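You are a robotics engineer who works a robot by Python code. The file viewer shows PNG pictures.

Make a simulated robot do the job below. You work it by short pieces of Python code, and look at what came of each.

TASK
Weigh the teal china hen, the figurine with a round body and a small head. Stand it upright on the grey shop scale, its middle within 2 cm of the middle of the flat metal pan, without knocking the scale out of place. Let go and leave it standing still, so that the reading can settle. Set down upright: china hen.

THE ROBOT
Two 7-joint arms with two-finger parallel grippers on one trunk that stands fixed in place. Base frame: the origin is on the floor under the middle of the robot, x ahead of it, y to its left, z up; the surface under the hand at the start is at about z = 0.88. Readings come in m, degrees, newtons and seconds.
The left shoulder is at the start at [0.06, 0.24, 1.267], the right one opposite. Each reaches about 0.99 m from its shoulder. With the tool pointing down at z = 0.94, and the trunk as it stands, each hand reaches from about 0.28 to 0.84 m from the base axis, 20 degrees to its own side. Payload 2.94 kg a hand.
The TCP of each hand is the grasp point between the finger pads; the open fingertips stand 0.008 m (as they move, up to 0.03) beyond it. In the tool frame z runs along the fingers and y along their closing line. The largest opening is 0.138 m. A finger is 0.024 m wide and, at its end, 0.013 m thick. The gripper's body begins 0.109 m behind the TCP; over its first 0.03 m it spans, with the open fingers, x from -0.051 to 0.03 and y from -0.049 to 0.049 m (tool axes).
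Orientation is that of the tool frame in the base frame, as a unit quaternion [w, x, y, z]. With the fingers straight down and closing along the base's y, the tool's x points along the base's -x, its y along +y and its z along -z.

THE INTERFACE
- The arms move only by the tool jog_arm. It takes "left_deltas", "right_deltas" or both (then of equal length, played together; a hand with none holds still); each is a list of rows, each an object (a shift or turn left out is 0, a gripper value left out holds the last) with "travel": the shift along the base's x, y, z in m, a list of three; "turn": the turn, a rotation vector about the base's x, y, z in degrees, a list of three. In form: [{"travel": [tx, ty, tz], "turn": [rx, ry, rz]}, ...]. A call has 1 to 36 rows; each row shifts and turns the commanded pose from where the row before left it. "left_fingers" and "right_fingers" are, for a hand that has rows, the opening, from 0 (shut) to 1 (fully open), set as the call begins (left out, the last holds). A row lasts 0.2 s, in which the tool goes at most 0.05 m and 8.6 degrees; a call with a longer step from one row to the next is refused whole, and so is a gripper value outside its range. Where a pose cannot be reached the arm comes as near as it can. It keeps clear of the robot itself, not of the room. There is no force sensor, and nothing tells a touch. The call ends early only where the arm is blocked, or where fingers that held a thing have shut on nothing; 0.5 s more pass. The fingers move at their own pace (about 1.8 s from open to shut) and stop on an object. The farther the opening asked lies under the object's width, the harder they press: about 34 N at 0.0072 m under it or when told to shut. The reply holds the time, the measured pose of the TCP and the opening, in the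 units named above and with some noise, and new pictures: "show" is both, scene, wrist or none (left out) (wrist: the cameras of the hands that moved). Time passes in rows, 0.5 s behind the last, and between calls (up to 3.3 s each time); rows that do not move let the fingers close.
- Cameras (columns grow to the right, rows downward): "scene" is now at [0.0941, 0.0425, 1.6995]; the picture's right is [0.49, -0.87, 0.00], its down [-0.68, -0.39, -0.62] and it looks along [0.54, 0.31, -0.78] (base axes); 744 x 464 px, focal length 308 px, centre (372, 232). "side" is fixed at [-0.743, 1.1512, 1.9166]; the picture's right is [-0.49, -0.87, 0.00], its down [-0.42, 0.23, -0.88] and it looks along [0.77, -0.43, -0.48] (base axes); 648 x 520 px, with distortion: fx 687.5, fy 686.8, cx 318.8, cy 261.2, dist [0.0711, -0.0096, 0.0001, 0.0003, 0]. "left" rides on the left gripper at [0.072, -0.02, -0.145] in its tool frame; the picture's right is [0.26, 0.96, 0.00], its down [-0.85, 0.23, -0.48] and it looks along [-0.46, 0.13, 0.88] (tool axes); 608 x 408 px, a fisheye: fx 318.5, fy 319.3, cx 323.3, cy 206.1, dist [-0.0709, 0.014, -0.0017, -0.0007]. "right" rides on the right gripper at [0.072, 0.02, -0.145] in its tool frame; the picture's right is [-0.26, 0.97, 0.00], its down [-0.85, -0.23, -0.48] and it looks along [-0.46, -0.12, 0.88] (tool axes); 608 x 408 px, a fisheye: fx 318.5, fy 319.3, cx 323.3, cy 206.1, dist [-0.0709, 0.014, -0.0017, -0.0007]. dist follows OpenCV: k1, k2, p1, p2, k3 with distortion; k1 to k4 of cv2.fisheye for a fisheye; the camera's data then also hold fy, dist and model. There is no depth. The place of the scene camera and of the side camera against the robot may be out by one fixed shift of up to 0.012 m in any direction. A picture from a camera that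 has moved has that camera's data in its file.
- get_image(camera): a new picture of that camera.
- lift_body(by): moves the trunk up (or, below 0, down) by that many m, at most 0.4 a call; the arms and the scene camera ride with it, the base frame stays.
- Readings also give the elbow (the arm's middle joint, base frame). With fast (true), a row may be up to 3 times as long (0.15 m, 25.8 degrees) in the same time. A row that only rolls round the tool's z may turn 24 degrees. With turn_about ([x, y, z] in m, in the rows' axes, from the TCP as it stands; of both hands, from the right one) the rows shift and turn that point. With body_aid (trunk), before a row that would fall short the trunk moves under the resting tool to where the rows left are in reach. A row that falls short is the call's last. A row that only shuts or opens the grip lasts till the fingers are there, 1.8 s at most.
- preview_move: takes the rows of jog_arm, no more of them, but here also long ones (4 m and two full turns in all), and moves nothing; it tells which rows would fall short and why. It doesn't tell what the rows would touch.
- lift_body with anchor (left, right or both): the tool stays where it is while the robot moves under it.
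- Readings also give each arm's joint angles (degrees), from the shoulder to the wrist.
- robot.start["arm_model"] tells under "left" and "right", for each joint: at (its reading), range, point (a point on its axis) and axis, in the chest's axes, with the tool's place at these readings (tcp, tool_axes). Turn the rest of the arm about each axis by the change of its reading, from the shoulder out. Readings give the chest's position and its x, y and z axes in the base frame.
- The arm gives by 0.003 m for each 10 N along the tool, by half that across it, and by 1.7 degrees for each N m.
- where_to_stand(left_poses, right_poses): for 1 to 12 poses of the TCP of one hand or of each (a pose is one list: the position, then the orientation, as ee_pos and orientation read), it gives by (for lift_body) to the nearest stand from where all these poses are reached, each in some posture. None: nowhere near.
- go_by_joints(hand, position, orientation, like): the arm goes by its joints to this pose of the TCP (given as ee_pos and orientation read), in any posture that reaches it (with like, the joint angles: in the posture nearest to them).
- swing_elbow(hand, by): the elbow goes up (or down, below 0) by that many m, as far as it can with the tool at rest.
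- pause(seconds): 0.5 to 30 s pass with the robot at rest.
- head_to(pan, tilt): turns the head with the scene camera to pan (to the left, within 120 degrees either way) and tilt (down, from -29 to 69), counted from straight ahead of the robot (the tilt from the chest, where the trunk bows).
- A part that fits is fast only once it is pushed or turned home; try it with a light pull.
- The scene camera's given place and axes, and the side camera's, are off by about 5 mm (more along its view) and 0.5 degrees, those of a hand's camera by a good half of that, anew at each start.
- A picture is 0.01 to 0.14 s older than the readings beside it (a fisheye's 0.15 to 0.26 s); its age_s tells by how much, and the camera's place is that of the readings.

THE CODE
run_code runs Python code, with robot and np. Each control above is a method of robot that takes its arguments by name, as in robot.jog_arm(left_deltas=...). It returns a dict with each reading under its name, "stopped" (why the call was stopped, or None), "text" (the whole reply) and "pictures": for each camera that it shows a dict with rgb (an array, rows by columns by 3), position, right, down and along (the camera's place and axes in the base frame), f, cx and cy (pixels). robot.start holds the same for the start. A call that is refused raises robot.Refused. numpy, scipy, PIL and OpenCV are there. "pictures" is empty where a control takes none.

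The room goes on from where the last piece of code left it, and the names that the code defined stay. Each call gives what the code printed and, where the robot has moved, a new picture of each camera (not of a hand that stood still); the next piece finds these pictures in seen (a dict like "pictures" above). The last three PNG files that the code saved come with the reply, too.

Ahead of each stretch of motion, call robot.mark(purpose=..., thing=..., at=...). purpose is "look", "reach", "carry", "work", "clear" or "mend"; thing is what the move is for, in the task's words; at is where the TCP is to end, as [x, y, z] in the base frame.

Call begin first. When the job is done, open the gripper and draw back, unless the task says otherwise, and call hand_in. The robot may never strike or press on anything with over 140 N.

Request:
begin()

```text
The code runs in /workdir/runs/start0.
time_s: 0.0
left_ee_pos: [0.3811, 0.5539, 1.2043]
left_orientation: [0.0, 0.001, 1.0, 0.0]
left_width: 0.138
left_joint angles: [109.3, 14.8, 92.9, 95.0, -106.6, -103.6, -91.0]
left_elbow: [0.4198, 0.2176, 1.3712]
right_ee_pos: [0.5032, 0.0855, 1.2746]
right_orientation: [-0.001, 0.0, 1.0, 0.0]
right_width: 0.1381
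right_joint angles: [116.1, 28.6, -70.7, 65.3, -68.7, 104.9, -114.5]
right_elbow: [0.4021, -0.2318, 1.4311]
trunk travel left (down, up): [-0.412, 0.322]
chest position: [0.0178, -0.0006, 1.2417]
chest axes: [[0.9987, -0.0002, -0.0507], [0.0002, 1.0, -0.0002], [0.0507, 0.0002, 0.9987]]
head pan, tilt: [29.7, 51.6]
at 0 s; pictures: scene, right, left, side
```

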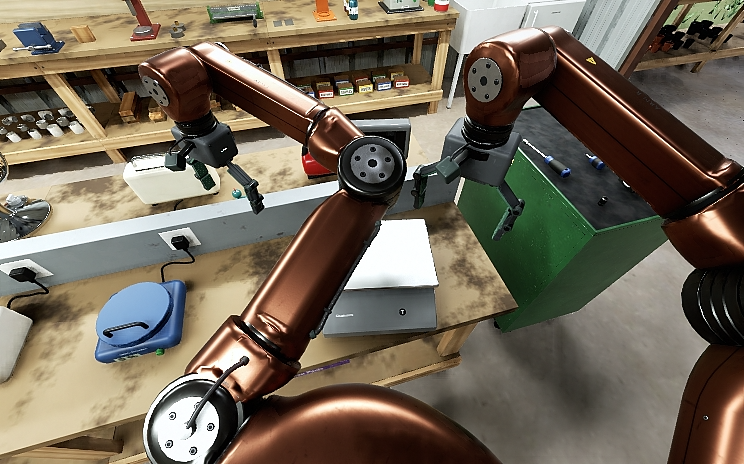

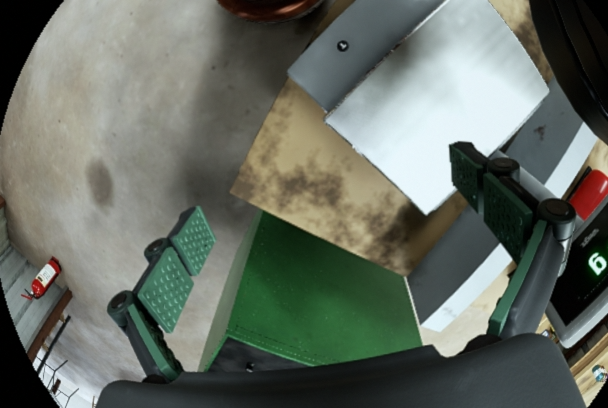

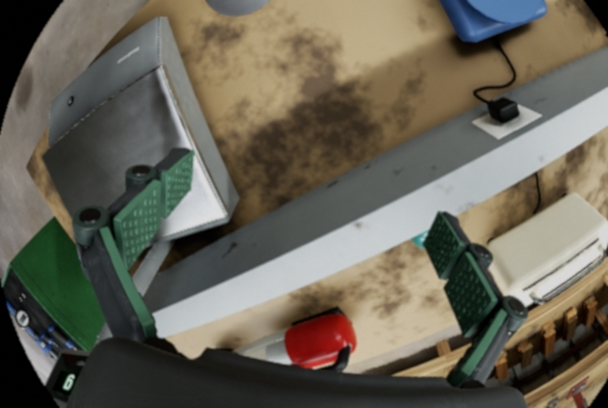

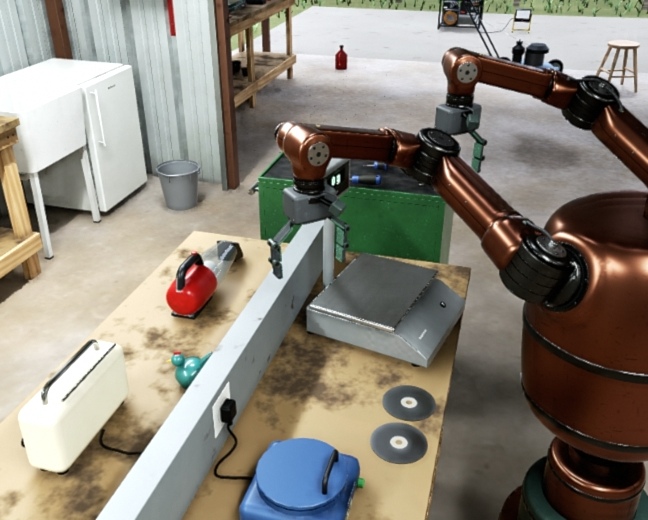

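```python
import cv2, json
from PIL import Image
S=robot.start
print(S.keys())
for k,v in S.items():
    if k not in('pictures','text'): print(k,v)
for c,p in S['pictures'].items():
    print(c,{k:v for k,v in p.items() if k!='rgb'})
def crop(p,box,s,name):
    im=Image.fromarray(p['rgb']).crop(box)
    im=im.resize((im.width*s,im.height*s),Image.BICUBIC); im.save(name)
P=S['pictures']
crop(P['side'],(140,320,260,420),8,'a.png')
crop(P['scene'],(190,150,290,230),8,'b.png')
crop(P['side'],(280,200,480,400),5,'c.png')
```

```text
dict_keys(['stopped', 'text', 'time_s', 'left_ee_pos', 'left_orientation', 'left_width', 'left_joint angles', 'left_elbow', 'right_ee_pos', 'right_orientation', 'right_width', 'right_joint angles', 'right_elbow', 'trunk travel left (down, up)', 'chest position', 'chest axes', 'head pan, tilt', 'pictures', 'arm_model'])
stopped None
time_s 0.0
left_ee_pos [0.3811, 0.5539, 1.2043]
left_orientation [0.0, 0.001, 1.0, 0.0]
left_width 0.138
left_joint angles [109.3, 14.8, 92.9, 95.0, -106.6, -103.6, -91.0]
left_elbow [0.4198, 0.2176, 1.3712]
right_ee_pos [0.5032, 0.0855, 1.2746]
right_orientation [-0.001, 0.0, 1.0, 0.0]
right_width 0.1381
right_joint angles [116.1, 28.6, -70.7, 65.3, -68.7, 104.9, -114.5]
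right_elbow [0.4021, -0.2318, 1.4311]
trunk travel left (down, up) [-0.412, 0.322]
chest position [0.0178, -0.0006, 1.2417]
chest axes [[0.9987, -0.0002, -0.0507], [0.0002, 1.0, -0.0002], [0.0507, 0.0002, 0.9987]]
head pan, tilt [29.7, 51.6]
arm_model {'left': {'at': [109.31, 14.83, 92.88, 95.02, -106.58, -103.64, -90.97], 'range': [[-66.0, 170.0], [-23.0, 147.0], [-147.0, 147.0], [2.0, 144.0], [-164.0, 164.0], [-115.0, 115.0], [-172.0, 172.0]], 'point': [[0.0196, 0.1746, 0.0002], [0.0402, 0.24, 0.028], [0.1461, 0.2246, 0.0621], [0.3949, 0.2192, 0.15], [0.4218, 0.325, 0.1863], [0.3499, 0.5523, 0.2383], [0.3527, 0.5523, 0.1834]], 'axis': [[0.0001, -0.9553, -0.2958], [-0.3309, -0.2791, 0.9014], [-0.9429, 0.137, -0.3037], [-0.3286, -0.231, 0.9158], [0.0275, -0.9716, -0.2352], [0.9986, 0.016, 0.0507], [-0.0507, -0.0005, 0.9987]], 'slides': [False, False, False, False, False, False, False], 'tcp': [0.363, 0.5524, -0.0184], 'tool_axes': [[-0.9987, 0.0008, -0.0507], [0.0008, 1.0, 0.0005], [0.0507, 0.0005, -0.9987]]}, 'right': {'at': [116.09, 28.57, -70.67, 65.27, -68.72, 104.93, -114.55], 'range': [[-66.0, 170.0], [-23.0, 147.0], [-147.0, 147.0], [2.0, 144.0], [-164.0, 164.0], [-115.0, 115.0], [-172.0, 172.0]], 'point': [[0.0196, -0.1753, 0.0001], [0.0392, -0.2399, 0.0301], [0.138, -0.2468, 0.083], [0.3694, -0.2313, 0.2091], [0.4374, -0.149, 0.2522], [0.469, 0.0847, 0.3145], [0.4717, 0.0847, 0.2596]], 'axis': [[-0.0001, -0.9554, 0.2953], [0.4402, -0.2652, -0.8579], [0.8802, -0.0612, 0.4706], [-0.474, -0.0682, 0.8779], [0.3879, 0.8789, 0.2777], [-0.9086, 0.4152, -0.0449], [0.0497, 0.0006, -0.9988]], 'slides': [False, False, False, False, False, False, False], 'tcp': [0.4818, 0.0849, 0.0579], 'tool_axes': [[-0.9988, -0.0003, -0.0497], [-0.0003, 1.0, 0.0006], [0.0497, 0.0006, -0.9988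]]}}
scene {'position': array([0.0941, 0.0425, 1.6995]), 'right': array([ 0.495 , -0.8689,  0.    ]), 'down': array([-0.6814, -0.3882, -0.6205]), 'along': array([ 0.5391,  0.3071, -0.7842]), 'f': 307.6, 'cx': 372.0, 'cy': 232.0, 'age_s': 0.055}
right {'position': array([0.4313, 0.105 , 1.4192]), 'right': array([ 2.619e-01,  9.651e-01, -9.000e-04]), 'down': array([ 0.8495, -0.2301,  0.4749]), 'along': array([ 0.458 , -0.1251, -0.8801]), 'f': 318.5, 'cx': 323.3, 'cy': 206.1, 'fy': 319.3, 'dist': array([-0.0709,  0.014 , -0.0017, -0.0007]), 'model': 'fisheye', 'age_s': 0.242}
left {'position': array([0.3086, 0.5314, 1.3486]), 'right': array([-0.2613,  0.9652, -0.0019]), 'down': array([0.8484, 0.2305, 0.4765]), 'along': array([ 0.4603,  0.1229, -0.8792]), 'f': 318.5, 'cx': 323.3, 'cy': 206.1, 'fy': 319.3, 'dist': array([-0.0709,  0.014 , -0.0017, -0.0007]), 'model': 'fisheye', 'age_s': 0.225}
side {'position': array([-0.743 ,  1.1512,  1.9166]), 'right': array([-0.4861, -0.8739,  0.    ]), 'down': array([-0.4211,  0.2343, -0.8762]), 'along': array([ 0.7657, -0.426 , -0.4819]), 'f': 687.5, 'cx': 318.8, 'cy': 261.2, 'fy': 686.8, 'dist': array([ 0.0711, -0.0096,  0.0001,  0.0003,  0.    ]), 'model': 'radial', 'age_s': 0.053}
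at 0 s; pictures: a.png, b.png, c.png
```

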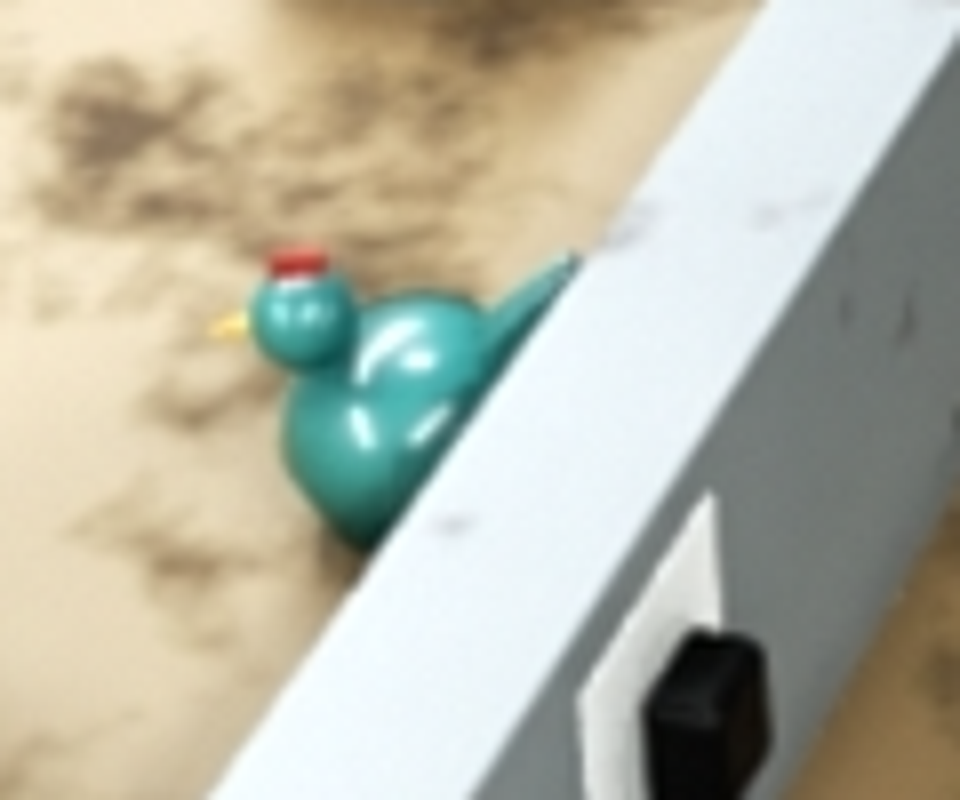

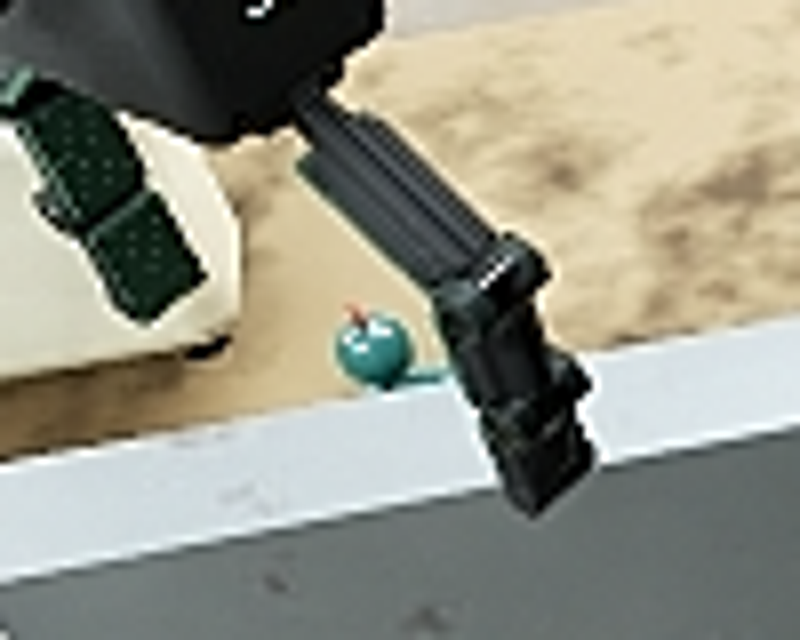

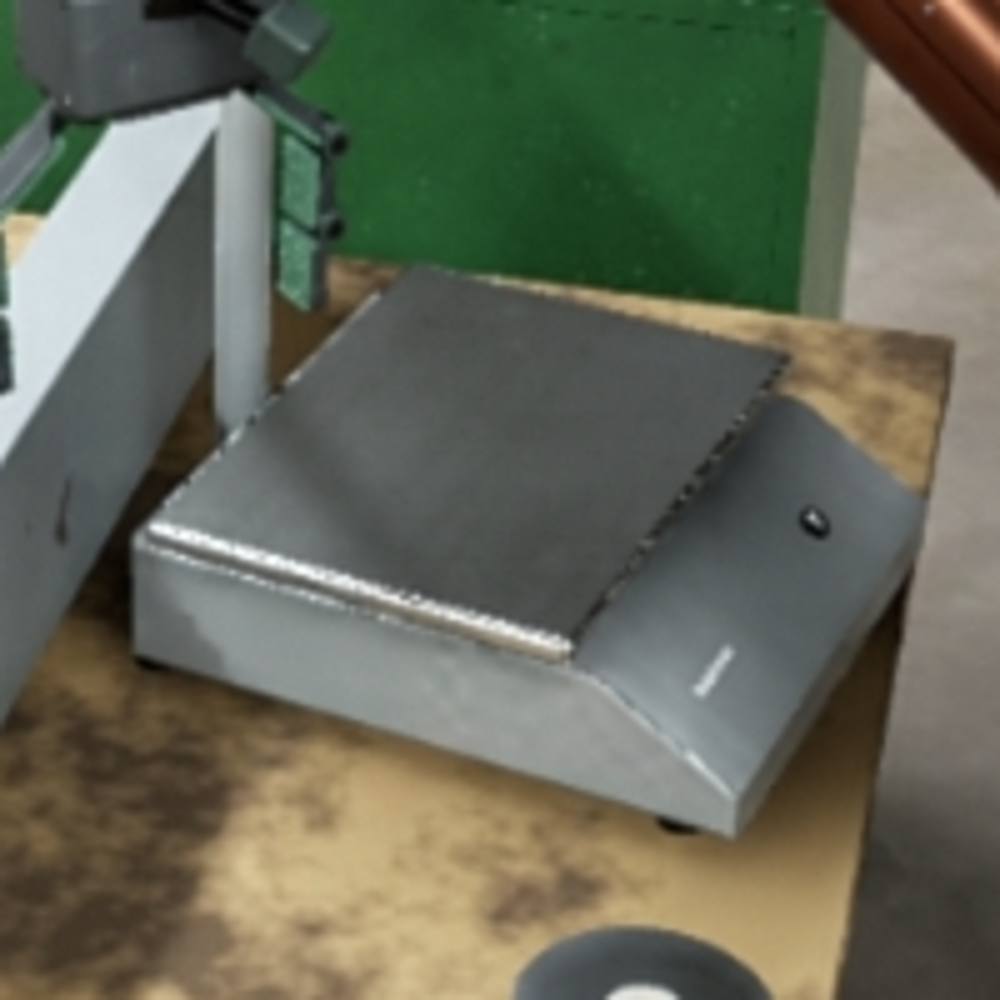

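```python
from scipy.spatial.transform import Rotation as Rot
def K(p): return np.array([[p['f'],0,p['cx']],[0,p.get('fy',p['f']),p['cy']],[0,0,1.]])
def RM(p): return np.array([p['right'],p['down'],p['along']]).T
def ray(p,uv):
    uv=np.array(uv,float).reshape(1,1,2)
    m=p.get('model')
    if m=='fisheye': n=cv2.fisheye.undistortPoints(uv,K(p),np.array(p['dist'],float)).ravel()
    elif m=='radial': n=cv2.undistortPoints(uv,K(p),np.array(p['dist'],float)).ravel()
    else: n=(uv.ravel()-[p['cx'],p['cy']])/p['f']
    d=RM(p)@np.array([n[0],n[1],1]); return np.array(p['position']),d/np.linalg.norm(d)
def proj(p,X):
    X=np.atleast_2d(np.array(X,float)); c=(X-p['position'])@RM(p)
    m=p.get('model')
    if m=='fisheye': return cv2.fisheye.projectPoints(c.reshape(-1,1,3),np.zeros(3),np.zeros(3),K(p),np.array(p['dist'],float))[0].reshape(-1,2)
    return cv2.projectPoints(c.reshape(-1,1,3),np.zeros(3),np.zeros(3),K(p),np.array(p['dist'],float) if m else None)[0].reshape(-1,2)
def onz(p,uv,z):
    o,d=ray(p,uv); return o+d*(z-o[2])/d[2]
def tri(*obs):
    A=np.zeros((3,3));b=np.zeros(3);rs=[ray(p,uv) for p,uv in obs]
    for o,d in rs:
        M=np.eye(3)-np.outer(d,d);A+=M;b+=M@o
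    X=np.linalg.solve(A,b)
    return X.round(4),[round(float(np.linalg.norm(np.cross(X-o,d))),4) for o,d in rs]
np.set_printoptions(precision=4,suppress=True)
crop(P['scene'],(300,110,480,350),5,'a.png')
crop(P['left'],(0,0,304,408),3,'b.png')
crop(P['right'],(270,0,608,408),3,'c.png')
print(tri((P['side'],(177.5,359.5)),(P['scene'],(236.3,193.2))))
```

```text
(array([0.5198, 0.8152, 0.9633]), [0.0015, 0.0015])
at 0 s; pictures: a.png, b.png, c.png
```

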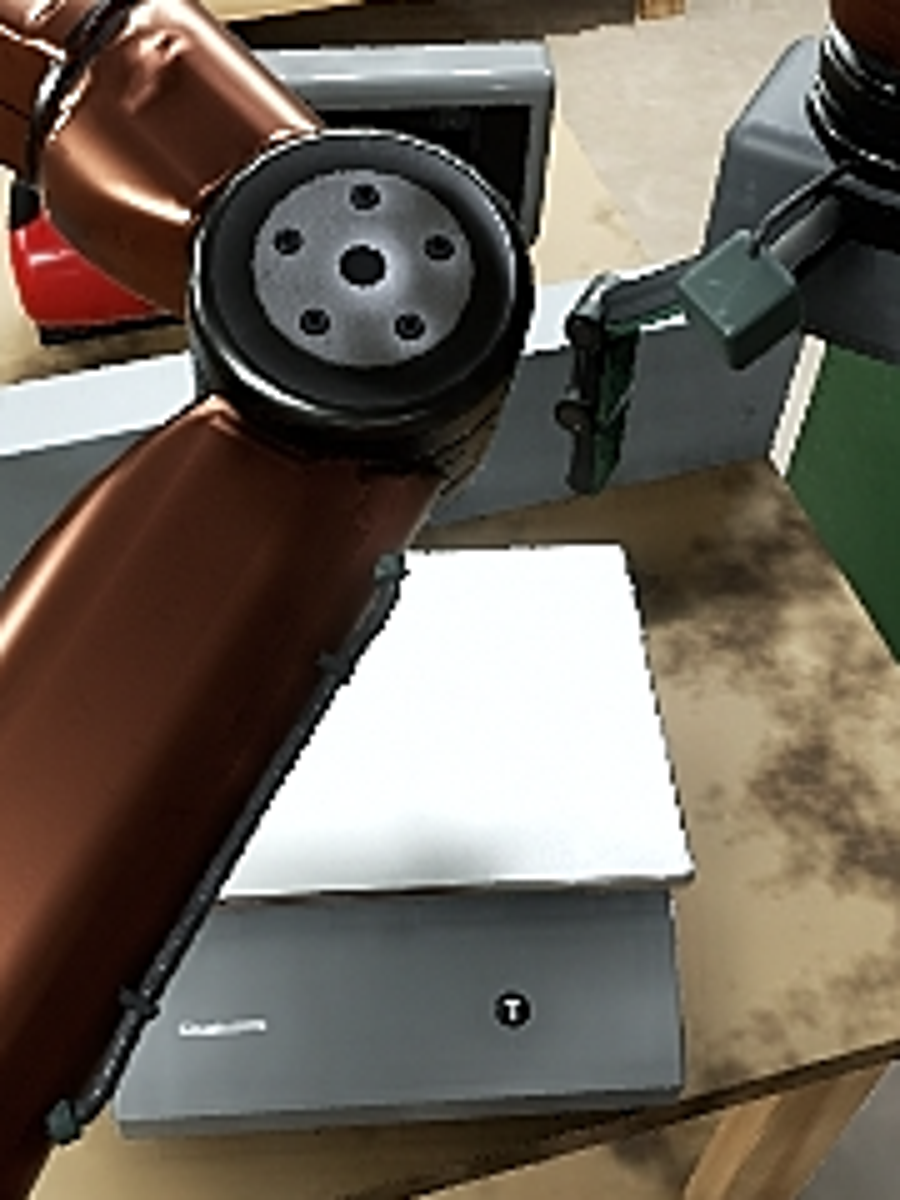

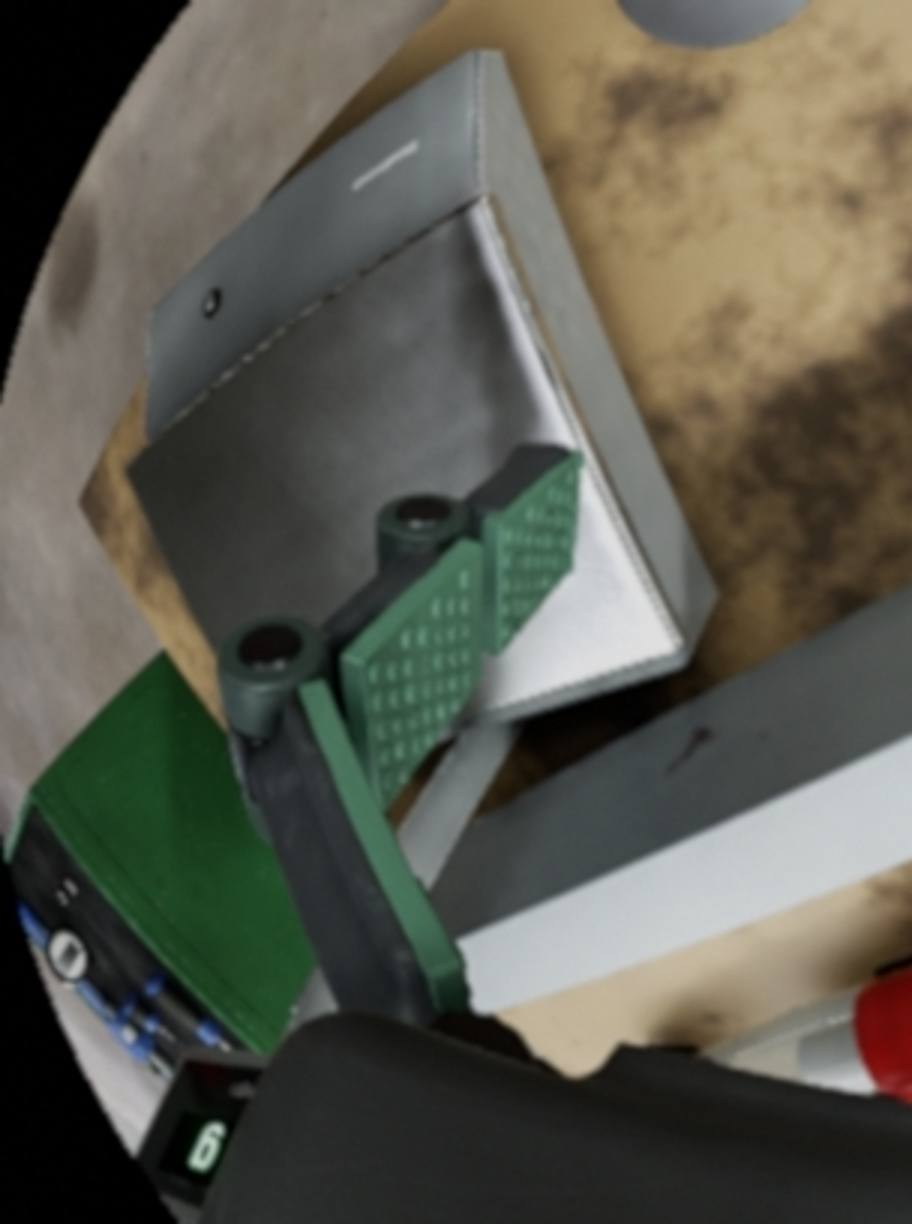

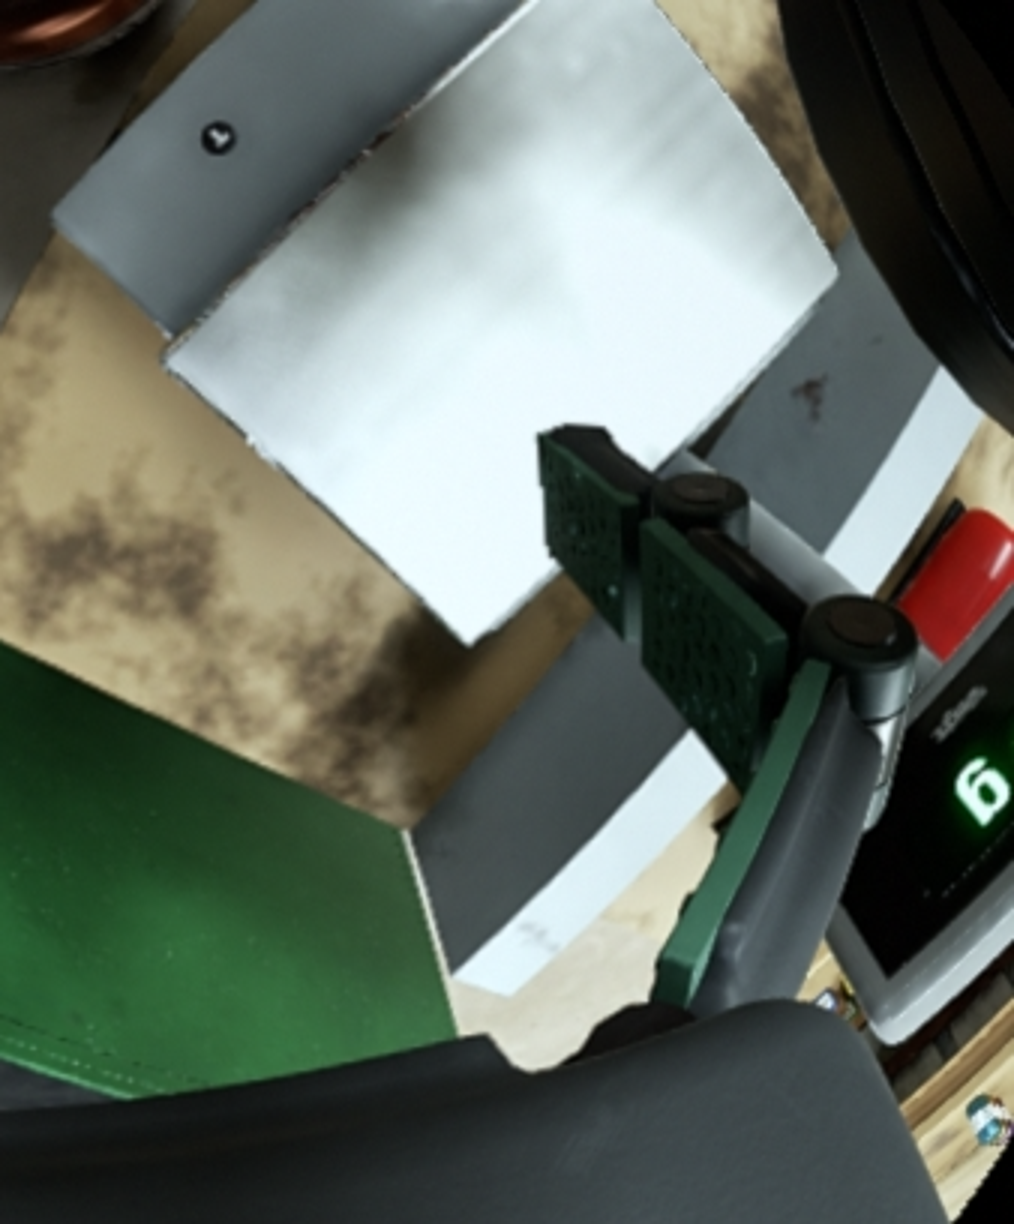

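```python
sd,sc,L,R=P['side'],P['scene'],P['left'],P['right']
BR=tri((sd,(364,253.4)),(sc,(424.6,219.2)),(R,(426.7,215)));print('BR',BR)
FR=tri((sd,(438,271.4)),(sc,(438.6,285.4)),(R,(325,120.7)),(L,(43.3,156.7)));print('FR',FR)
FL=tri((sd,(394.4,329)),(L,(160,67.7)));print('FL',FL)
BL=tri((sd,(310,304.4)),(L,(227.3,216)),(R,(549,90.7)));print('BL',BL)
C=(BR[0]+FR[0]+FL[0]+BL[0])/4;print(C)
print('T',tri((sd,(443,304.4)),(sc,(402.4,312)),(L,(70.3,100.7)),(R,(342.7,46))))
print('table corner',tri((sd,(470.6,268)),(sc,(518,307)),(L,(26.5,167)),(R,(230,192))))
print('wall end top near',tri((R,(421,325.3)),(sd,(327,218.5))))
print('wall end top far',tri((R,(440,331.7)),(sd,(302,225))))
print('wall mark',tri((R,(540,131)),(sd,(292.5,303)),(L,(232,247))))
for z in (0.98,1.0,1.02,1.04):
    print(z)
    print(' side near',[onz(sd,u,z)[:2] for u in [(199,420),(260,324)]],'far',[onz(sd,u,z)[:2] for u in [(166,420),(236,320)]])
    print(' scene near',[onz(sc,u,z)[:2] for u in [(190,223),(290,203.3)]],'far',[onz(sc,u,z)[:2] for u in [(190,208),(290,189.6)]])
    print(' left near',[onz(L,u,z)[:2] for u in [(153,314),(303,246)]],'far',[onz(L,u,z)[:2] for u in [(157,338),(303,285)]])
crop(P['left'],(380,170,520,310),7,'a.png')
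crop(P['side'],(250,100,400,300),5,'b.png')
crop(P['side'],(0,220,300,520),4,'c.png')
```

```text
BR (array([0.7047, 0.2018, 0.9942]), [0.0033, 0.0048, 0.006])
FR (array([0.5238, 0.0812, 0.9889]), [0.0048, 0.0082, 0.0034, 0.0064])
FL (array([0.3642, 0.3296, 0.9784]), [0.0016, 0.0016])
BL (array([0.5428, 0.4611, 0.9916]), [0.0011, 0.0013, 0.0005])
[0.5339 0.2684 0.9883]
T (array([0.4274, 0.134 , 0.9535]), [0.0032, 0.0092, 0.0066, 0.0038])
table corner (array([ 0.6284, -0.1338,  0.8893]), [0.0042, 0.0069, 0.0058, 0.0024])
wall end top near (array([0.9787, 0.1689, 0.9907]), [0.0094, 0.0094])
wall end top far (array([1.0607, 0.2191, 0.9538]), [0.0178, 0.0178])
wall mark (array([0.6286, 0.4663, 0.9489]), [0.0004, 0.0008, 0.0011])
0.98
 side near [array([0.2893, 0.8487]), array([0.5383, 0.6013])] far [array([0.3215, 0.9053]), array([0.5828, 0.6451])]
 scene near [array([0.3441, 0.8245]), array([0.5604, 0.6121])] far [array([0.3869, 0.8751]), array([0.6101, 0.6524])]
 left near [array([0.8329, 0.3136]), array([0.5714, 0.5719])] far [array([0.9233, 0.3108]), array([0.6454, 0.5889])]
1.0
 side near [array([0.2672, 0.8551]), array([0.511, 0.613])] far [array([0.2987, 0.9106]), array([0.5545, 0.6559])]
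 scene near [array([0.3371, 0.8027]), array([0.5474, 0.5962])] far [array([0.3787, 0.852 ]), array([0.5958, 0.6354])]
 left near [array([0.8045, 0.3254]), array([0.5571, 0.5697])] far [array([0.8899, 0.3227]), array([0.6271, 0.5858])]
1.02
 side near [array([0.2452, 0.8616]), array([0.4836, 0.6248])] far [array([0.276 , 0.9158]), array([0.5262, 0.6667])]
 scene near [array([0.3302, 0.781 ]), array([0.5345, 0.5804])] far [array([0.3706, 0.8289]), array([0.5814, 0.6185])]
 left near [array([0.776 , 0.3372]), array([0.5429, 0.5675])] far [array([0.8566, 0.3347]), array([0.6089, 0.5826])]
1.04
 side near [array([0.2231, 0.8681]), array([0.4563, 0.6365])] far [array([0.2533, 0.9211]), array([0.4978, 0.6775])]
 scene near [array([0.3232, 0.7593]), array([0.5215, 0.5646])] far [array([0.3624, 0.8057]), array([0.5671, 0.6015])]
 left near [array([0.7476, 0.3491]), array([0.5286, 0.5653])] far [array([0.8232, 0.3467]), array([0.5906, 0.5795])]
at 0 s; pictures: a.png, b.png, c.png
```

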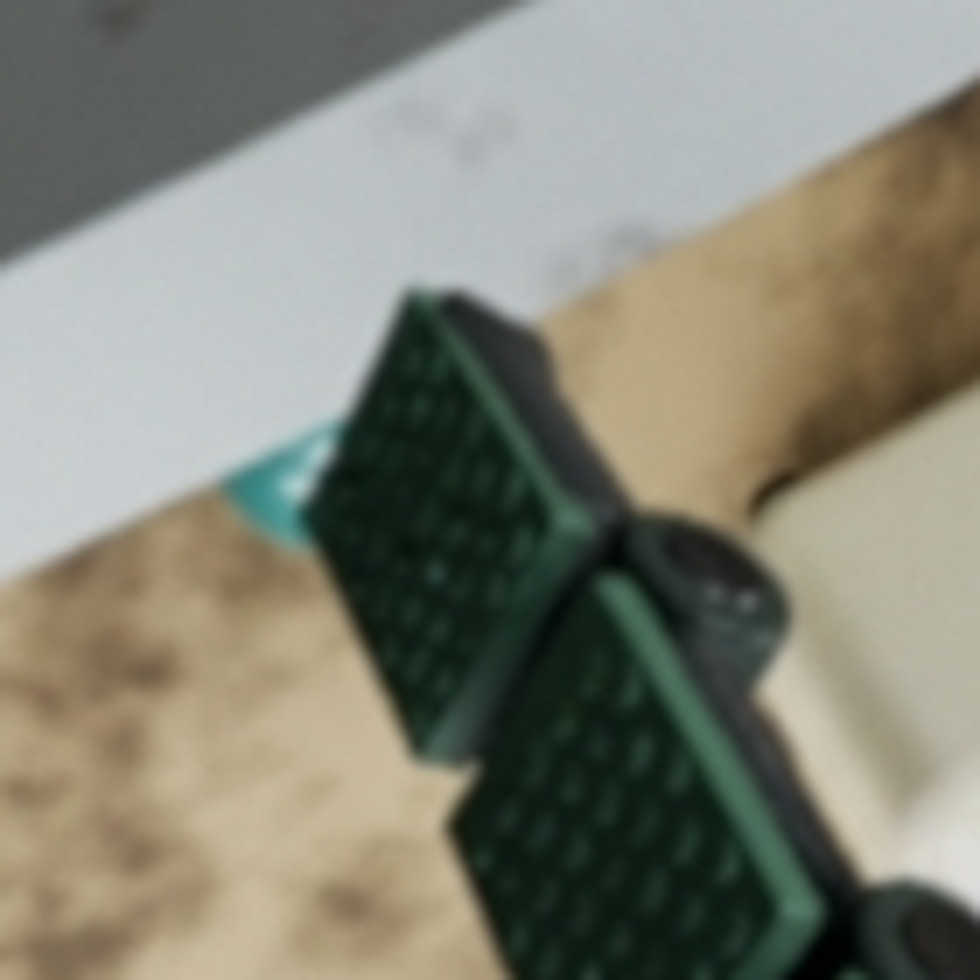

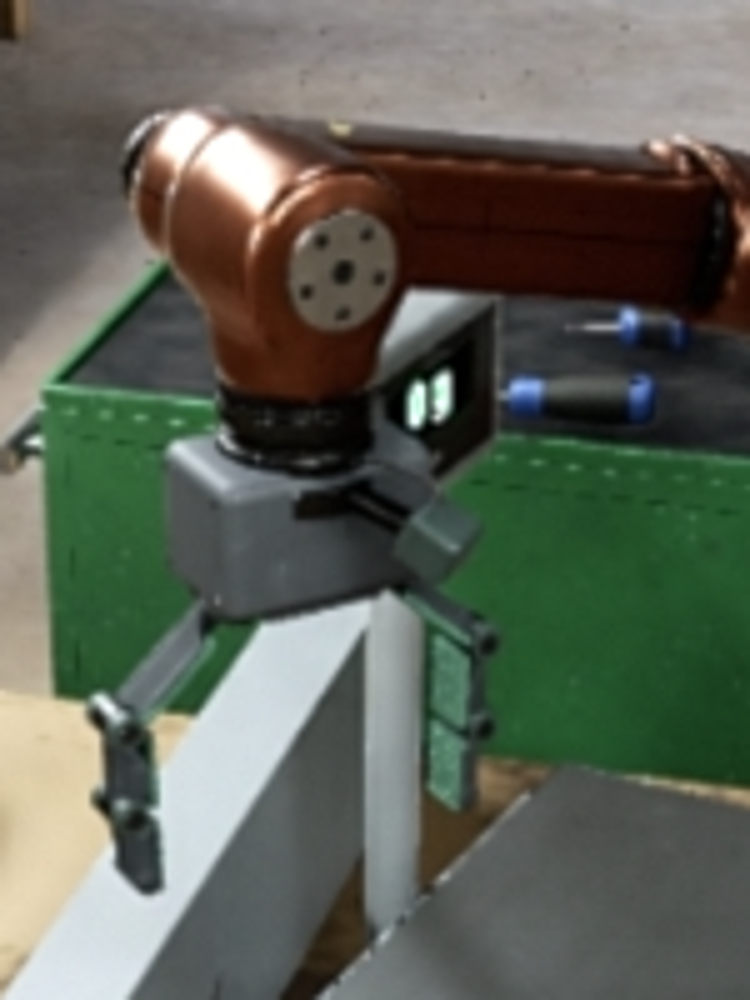

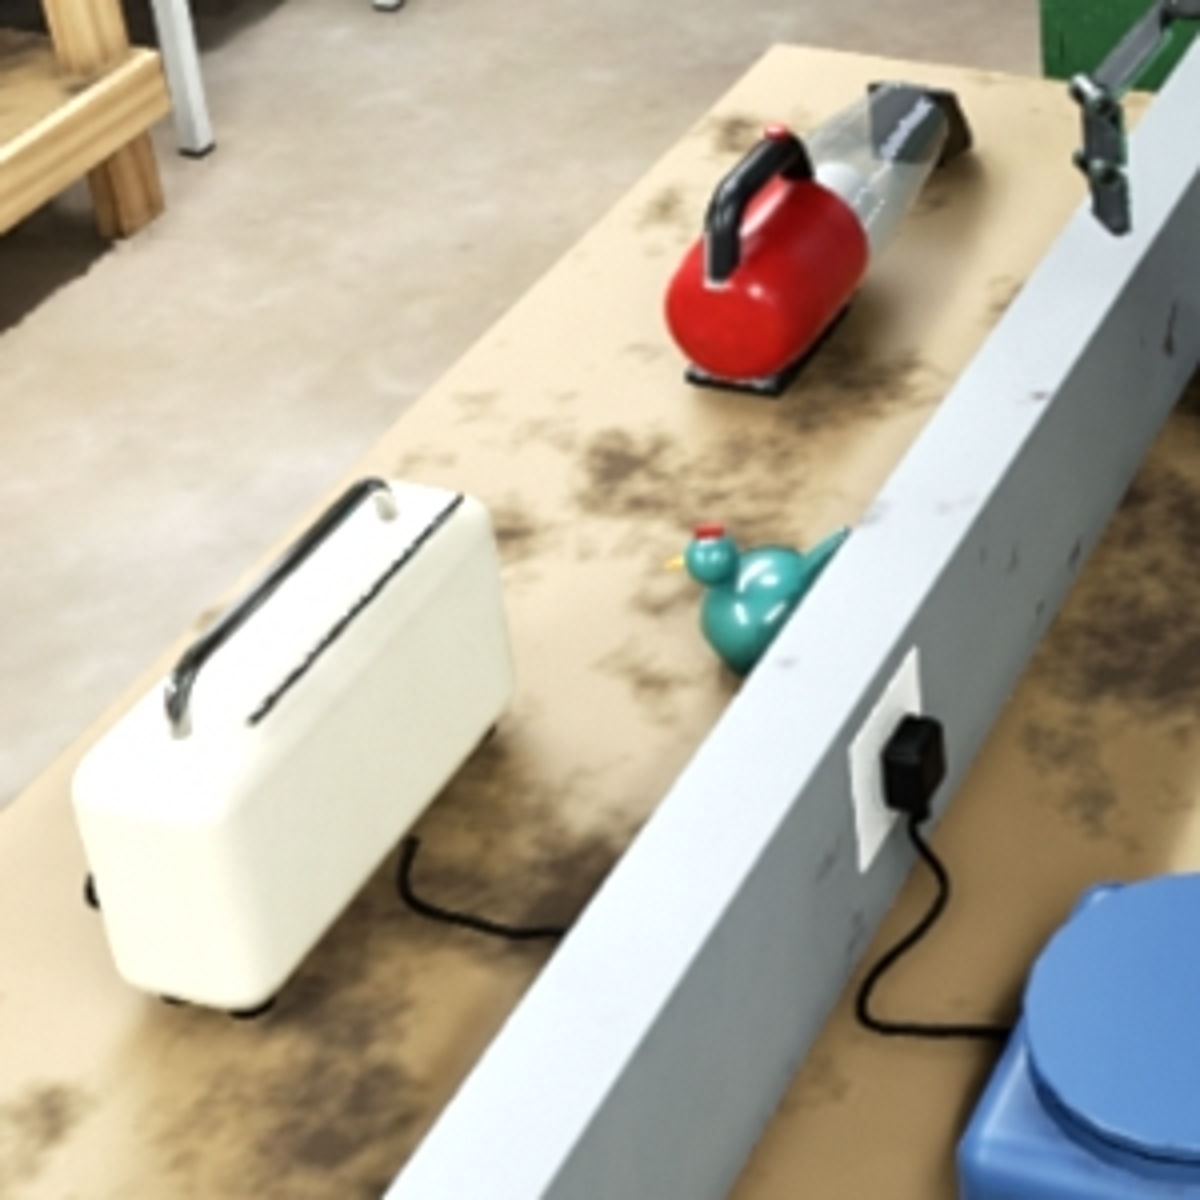

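```python
def avg(cam,n=6):
    ps=[robot.get_image(camera=cam)['pictures'][cam] for i in range(n)]
    p=dict(ps[-1]); p['rgb']=np.mean([q['rgb'].astype(float) for q in ps],0).round().astype(np.uint8); return p
sd=avg('side',3); sc=avg('scene',3)
def gcrop(p,box,s,name,step=5,pts=None):
    im=np.array(Image.fromarray(p['rgb']).crop(box).resize(((box[2]-box[0])*s,(box[3]-box[1])*s),Image.LANCZOS)).copy()
    for u in range((box[0]//step+1)*step,box[2],step):
        x=int((u-box[0]+.5)*s); cv2.line(im,(x,0),(x,8),(255,0,0),1); cv2.putText(im,str(u),(x-12,20),0,0.4,(255,0,0),1)
    for v in range((box[1]//step+1)*step,box[3],step):
        y=int((v-box[1]+.5)*s); cv2.line(im,(0,y),(8,y),(255,0,0),1); cv2.putText(im,str(v),(10,y+4),0,0.4,(255,0,0),1)
    if pts is not None:
        for u,v in pts: cv2.circle(im,(int((u-box[0]+.5)*s),int((v-box[1]+.5)*s)),2,(255,0,255),-1)
    Image.fromarray(im).save(name)
gcrop(sd,(160,342,220,396),16,'a.png')
gcrop(sc,(222,180,262,210),22,'b.png')
for z in (0.91,0.92,0.93): print(z,onz(sd,(190,372),z))
for z in (0.95,0.96,0.97,0.98): print('tail',z,onz(sd,(211.6,351.6),z))
print('beak',onz(sd,(165.5,361),0.961))
print('disp top right front',tri((sd,(349,159)),(sc,(410,125)),(R,(566,347))))
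print('disp bottom right front',tri((sd,(349,189)),(sc,(406,160))))
print('toaster foot',tri((sd,(123,403)),(sc,(216,193.5)),(L,(490,240))))
print('toaster top corner', [onz(sd,(121,346),z) for z in (1.03,1.05,1.07)])
```

```text
0.91 [0.5321 0.787  0.91  ]
0.92 [0.5194 0.7906 0.92  ]
0.93 [0.5068 0.7942 0.93  ]
tail 0.95 [0.5299 0.7312 0.95  ]
tail 0.96 [0.5167 0.7355 0.96  ]
tail 0.97 [0.5035 0.7399 0.97  ]
tail 0.98 [0.4904 0.7442 0.98  ]
beak [0.533 0.84  0.961]
disp top right front (array([0.683 , 0.2718, 1.3028]), [0.0071, 0.0059, 0.0106])
disp bottom right front (array([0.6698, 0.2734, 1.215 ]), [0.003, 0.003])
toaster foot (array([0.529 , 0.9462, 0.8883]), [0.0015, 0.0111, 0.0118])
toaster top corner [array([0.5402, 0.9294, 1.03  ]), array([0.5113, 0.9344, 1.05  ]), array([0.4823, 0.9394, 1.07  ])]
at 0 s; pictures: a.png, b.png
```

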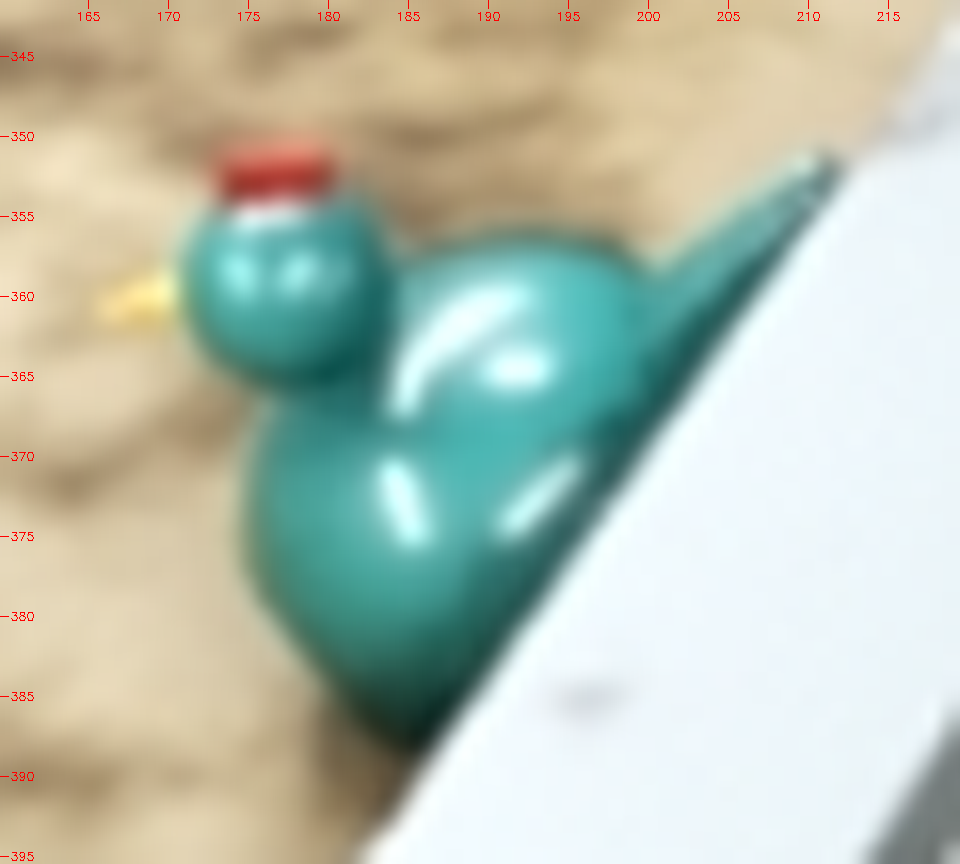

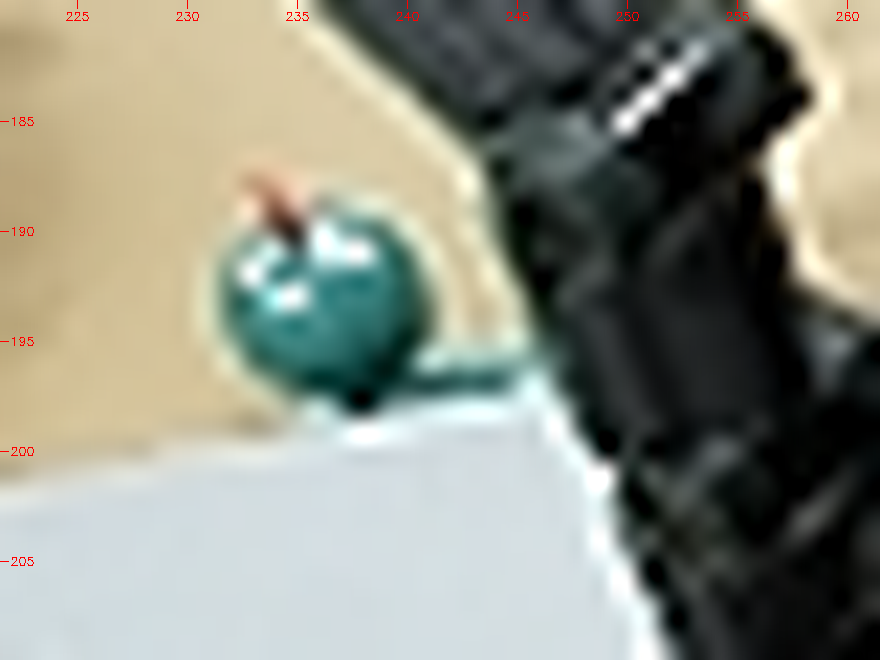

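```python
R0=Rot.from_quat([0,1,0,0])
def ori(yaw,tilt=0):
    # tilt>0: fingers point forward (away from camera side)
    return Rot.from_euler('z',yaw,degrees=True)*Rot.from_euler('y',-tilt,degrees=True)*R0
def q(r):
    x=r.as_quat(); return [float(x[3]),float(x[0]),float(x[1]),float(x[2])]
def rq(w): return Rot.from_quat([w[1],w[2],w[3],w[0]])
def row(p0,r0,p1,r1): return {'travel':[float(v) for v in np.array(p1)-p0],'turn':[float(v) for v in (r1*r0.inv()).as_rotvec(degrees=True)]}
p0=np.array(S['left_ee_pos']); r0=rq(S['left_orientation'])
H=np.array([0.512,0.792,0.922])
for tilt in (0,8):
    print(robot.where_to_stand(left_poses=[list(H)+q(ori(68,tilt)),list(H+[0,0,.18])+q(ori(68,tilt)),[0.534,0.268,1.03]+q(ori(35,tilt))])['text'])
    wp=[(p0,r0),(H+[0,0,.18],ori(68,tilt)),(H,ori(68,tilt)),(H+[0,0,.19],ori(68,tilt)),(np.array([0.43,0.45,1.11]),ori(45,tilt)),(np.array([0.534,0.268,1.08]),ori(35,tilt)),(np.array([0.534,0.268,1.03]),ori(35,tilt))]
    r=robot.preview_move(left_deltas=[row(*wp[i],*wp[i+1]) for i in range(len(wp)-1)])
    print(r)
```

```text
by: None
{'stopped': None, 'text': 'left hand would fall short: row 5, 6 (row 5: the arm would meet the other arm; short by 0.126 m and 6.0 degrees; another posture of the arm reaches the last pose; with body_aid the robot looks for a place from which the rows are in reach)', 'left hand would fall short': 'row 5, 6 (row 5: the arm would meet the other arm; short by 0.126 m and 6.0 degrees; another posture of the arm reaches the last pose; with body_aid the robot looks for a place from which the rows are in reach)', 'pictures': {}}
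by: -0.1
{'stopped': None, 'text': 'left hand would fall short: row 5, 6 (row 5: the arm would meet the other arm; short by 0.116 m and 6.0 degrees; another posture of the arm reaches the last pose; with body_aid the robot looks for a place from which the rows are in reach)', 'left hand would fall short': 'row 5, 6 (row 5: the arm would meet the other arm; short by 0.116 m and 6.0 degrees; another posture of the arm reaches the last pose; with body_aid the robot looks for a place from which the rows are in reach)', 'pictures': {}}
at 0 s; pictures: scene, side
```

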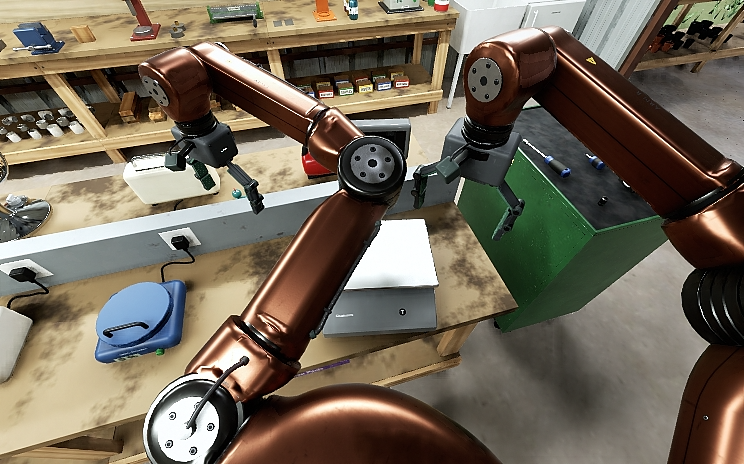

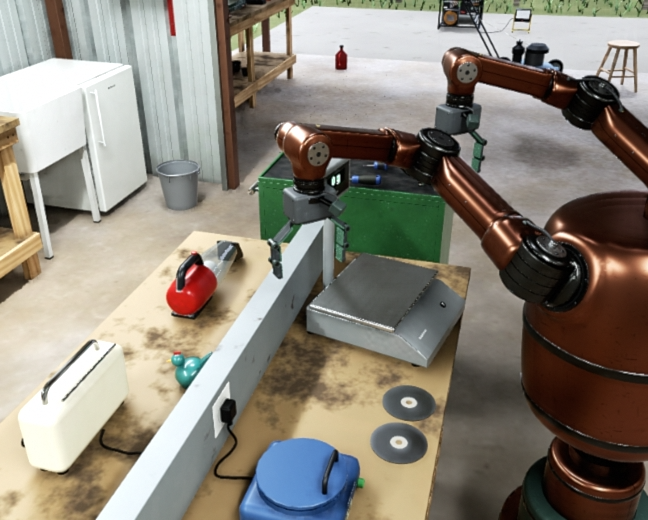

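```python
Z={'travel':[0,0,0],'turn':[0,0,0]}
for tilt in (0,5):
  for dy in (-0.15,-0.25):
   for yw in (68,35):
    wp=[(p0,r0),(H+[0,0,.18],ori(68,tilt)),(H,ori(68,tilt)),(H+[0,0,.21],ori(68,tilt)),(np.array([0.42,0.45,1.13]),ori((68+yw)/2,tilt)),(np.array([0.534,0.268,1.08]),ori(yw,tilt)),(np.array([0.534,0.268,1.03]),ori(yw,tilt)),(np.array([0.52,0.268,1.18]),ori(yw,tilt))]
    r=robot.preview_move(left_deltas=[row(*wp[i],*wp[i+1]) for i in range(len(wp)-1)],right_deltas=[{'travel':[0,dy,0]}]+[Z]*(len(wp)-2))
    print(tilt,dy,yw,r['text'])
for tilt in (0,5):
  for e in (0.01,0.02,0.03,0.04):
    h=H+e*np.array([.63,.77,0])
    wp=[(p0,r0),(h+[0,0,.18],ori(68,tilt)),(h,ori(68,tilt)),(h+[0,0,.21],ori(68,tilt))]
    print(tilt,e,robot.preview_move(left_deltas=[row(*wp[i],*wp[i+1]) for i in range(len(wp)-1)])['text'])
```

```text
0 -0.15 68 every row is in reach
0 -0.15 35 every row is in reach
0 -0.25 68 every row is in reach
0 -0.25 35 every row is in reach
5 -0.15 68 every row is in reach
5 -0.15 35 every row is in reach
5 -0.25 68 every row is in reach
5 -0.25 35 every row is in reach
0 0.01 left hand would fall short: row 3 (row 3: joint 4 at its end (1 is at the shoulder); short by 0.032 m and 0.0 degrees; another posture of the arm reaches the last pose; with body_aid the robot looks for a place from which the rows are in reach)
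0 0.02 left hand would fall short: row 1, 3 (row 1: joint 4 at its end (1 is at the shoulder); short by 0.014 m and 3.0 degrees; no clear posture reaches the last pose from here; it does with the tool turned by [14.0, -6.0, 0.0] degrees about the base axes; with body_aid the robot looks for a place from which the rows are in reach)
0 0.03 left hand would fall short: row 1, 2, 3 (row 1: joint 4 at its end (1 is at the shoulder); short by 0.025 m and 5.0 degrees; no clear posture reaches the last pose from here; it does with the tool turned by [28.0, -11.0, 0.0] degrees about the base axes; with body_aid the robot looks for a place from which the rows are in reach)
0 0.04 left hand would fall short: row 1, 2, 3 (row 1: joint 4 at its end (1 is at the shoulder); short by 0.036 m and 7.0 degrees; no clear posture reaches the last pose from here; it does with the tool turned by [28.0, -11.0, 0.0] degrees about the base axes; with body_aid the robot looks for a place from which the rows are in reach)
5 0.01 every row is in reach
5 0.02 every row is in reach
5 0.03 left hand would fall short: row 3 (row 3: joint 4 at its end (1 is at the shoulder); short by 0.021 m and 0.0 degrees; another posture of the arm reaches the last pose; with body_aid the robot looks for a place from which the rows are in reach)
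5 0.04 left hand would fall short: row 1, 3 (row 1: joint 4 at its end (1 is at the shoulder); short by 0.012 m and 2.0 degrees; the last pose is in reach with the trunk moved by 0.05 m; with body_aid the robot looks for a place from which the rows are in reach)
at 0 s; pictures: scene, side
```

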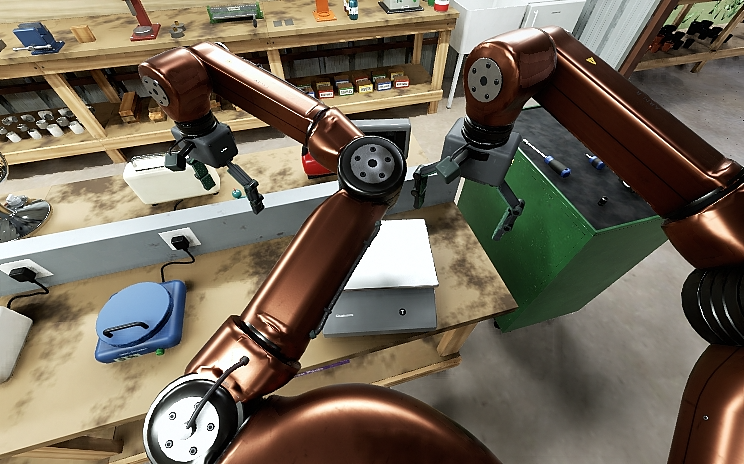

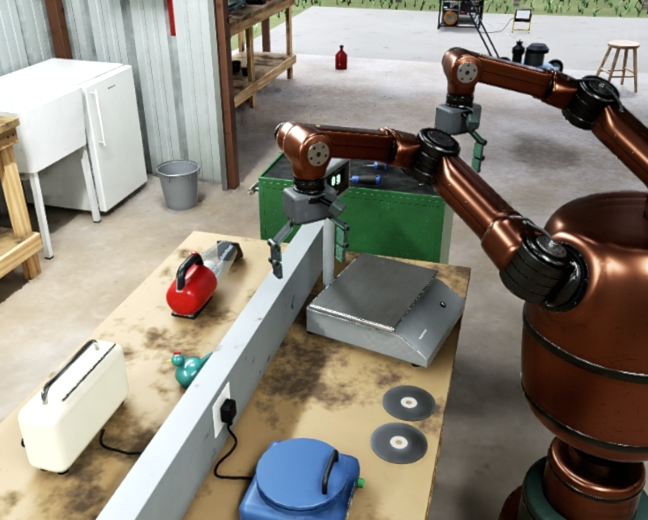

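```python
from scipy.spatial.transform import Slerp
def ease(n): 
    t=np.linspace(0,1,n+1); return t*t*(3-2*t)
def rows_from(ps,rs): return [row(ps[i],rs[i],ps[i+1],rs[i+1]) for i in range(len(ps)-1)]
def line(pa,ra,pb,rb,n):
    s=ease(n); pa=np.array(pa);pb=np.array(pb)
    return rows_from([pa+(pb-pa)*t for t in s],Slerp([0,1],Rot.concatenate([ra,rb]))(s))
TILT=6
hov=np.array([0.510,0.790,1.085]); rh=ori(68,TILT)
lr=line(p0,r0,hov,rh,13)
rr=line([0,0,0],r0,[0,-0.18,0],r0,13)
pv=robot.preview_move(left_deltas=lr,right_deltas=rr)['text'];print(pv)
if pv.startswith('every'):
    robot.mark(purpose='reach',thing='teal china hen',at=hov.tolist())
    r=robot.jog_arm(left_deltas=lr,right_deltas=rr); print(r['text'])
```

```text
every row is in reach
time_s: 3.2
left_ee_pos: [0.5091, 0.7894, 1.086]
left_orientation: [0.042, -0.557, 0.829, 0.029]
left_width: 0.138
left_joint angles: [90.4, 45.9, 103.5, 36.1, -91.7, -90.5, 4.2]
left_elbow: [0.3766, 0.4398, 1.2998]
right_ee_pos: [0.5029, -0.0939, 1.2749]
right_orientation: [-0.001, 0.0, 1.0, 0.0]
right_width: 0.1381
right_joint angles: [113.3, 54.8, -76.0, 84.9, -64.1, 103.0, -122.5]
right_elbow: [0.3567, -0.3965, 1.4388]
left joints allow a turn about the tool's z of: [170.0, -160.0]
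right joints allow a turn about the tool's z of: [320.0, -50.0]
trunk travel left (down, up): [-0.412, 0.322]
chest position: [0.0177, -0.0005, 1.2418]
chest axes: [[0.9987, 0.0, -0.0507], [0.0, 1.0, -0.0003], [0.0507, 0.0003, 0.9987]]
head pan, tilt: [29.7, 51.6]
at 3 s; pictures: scene, right, left, side
```

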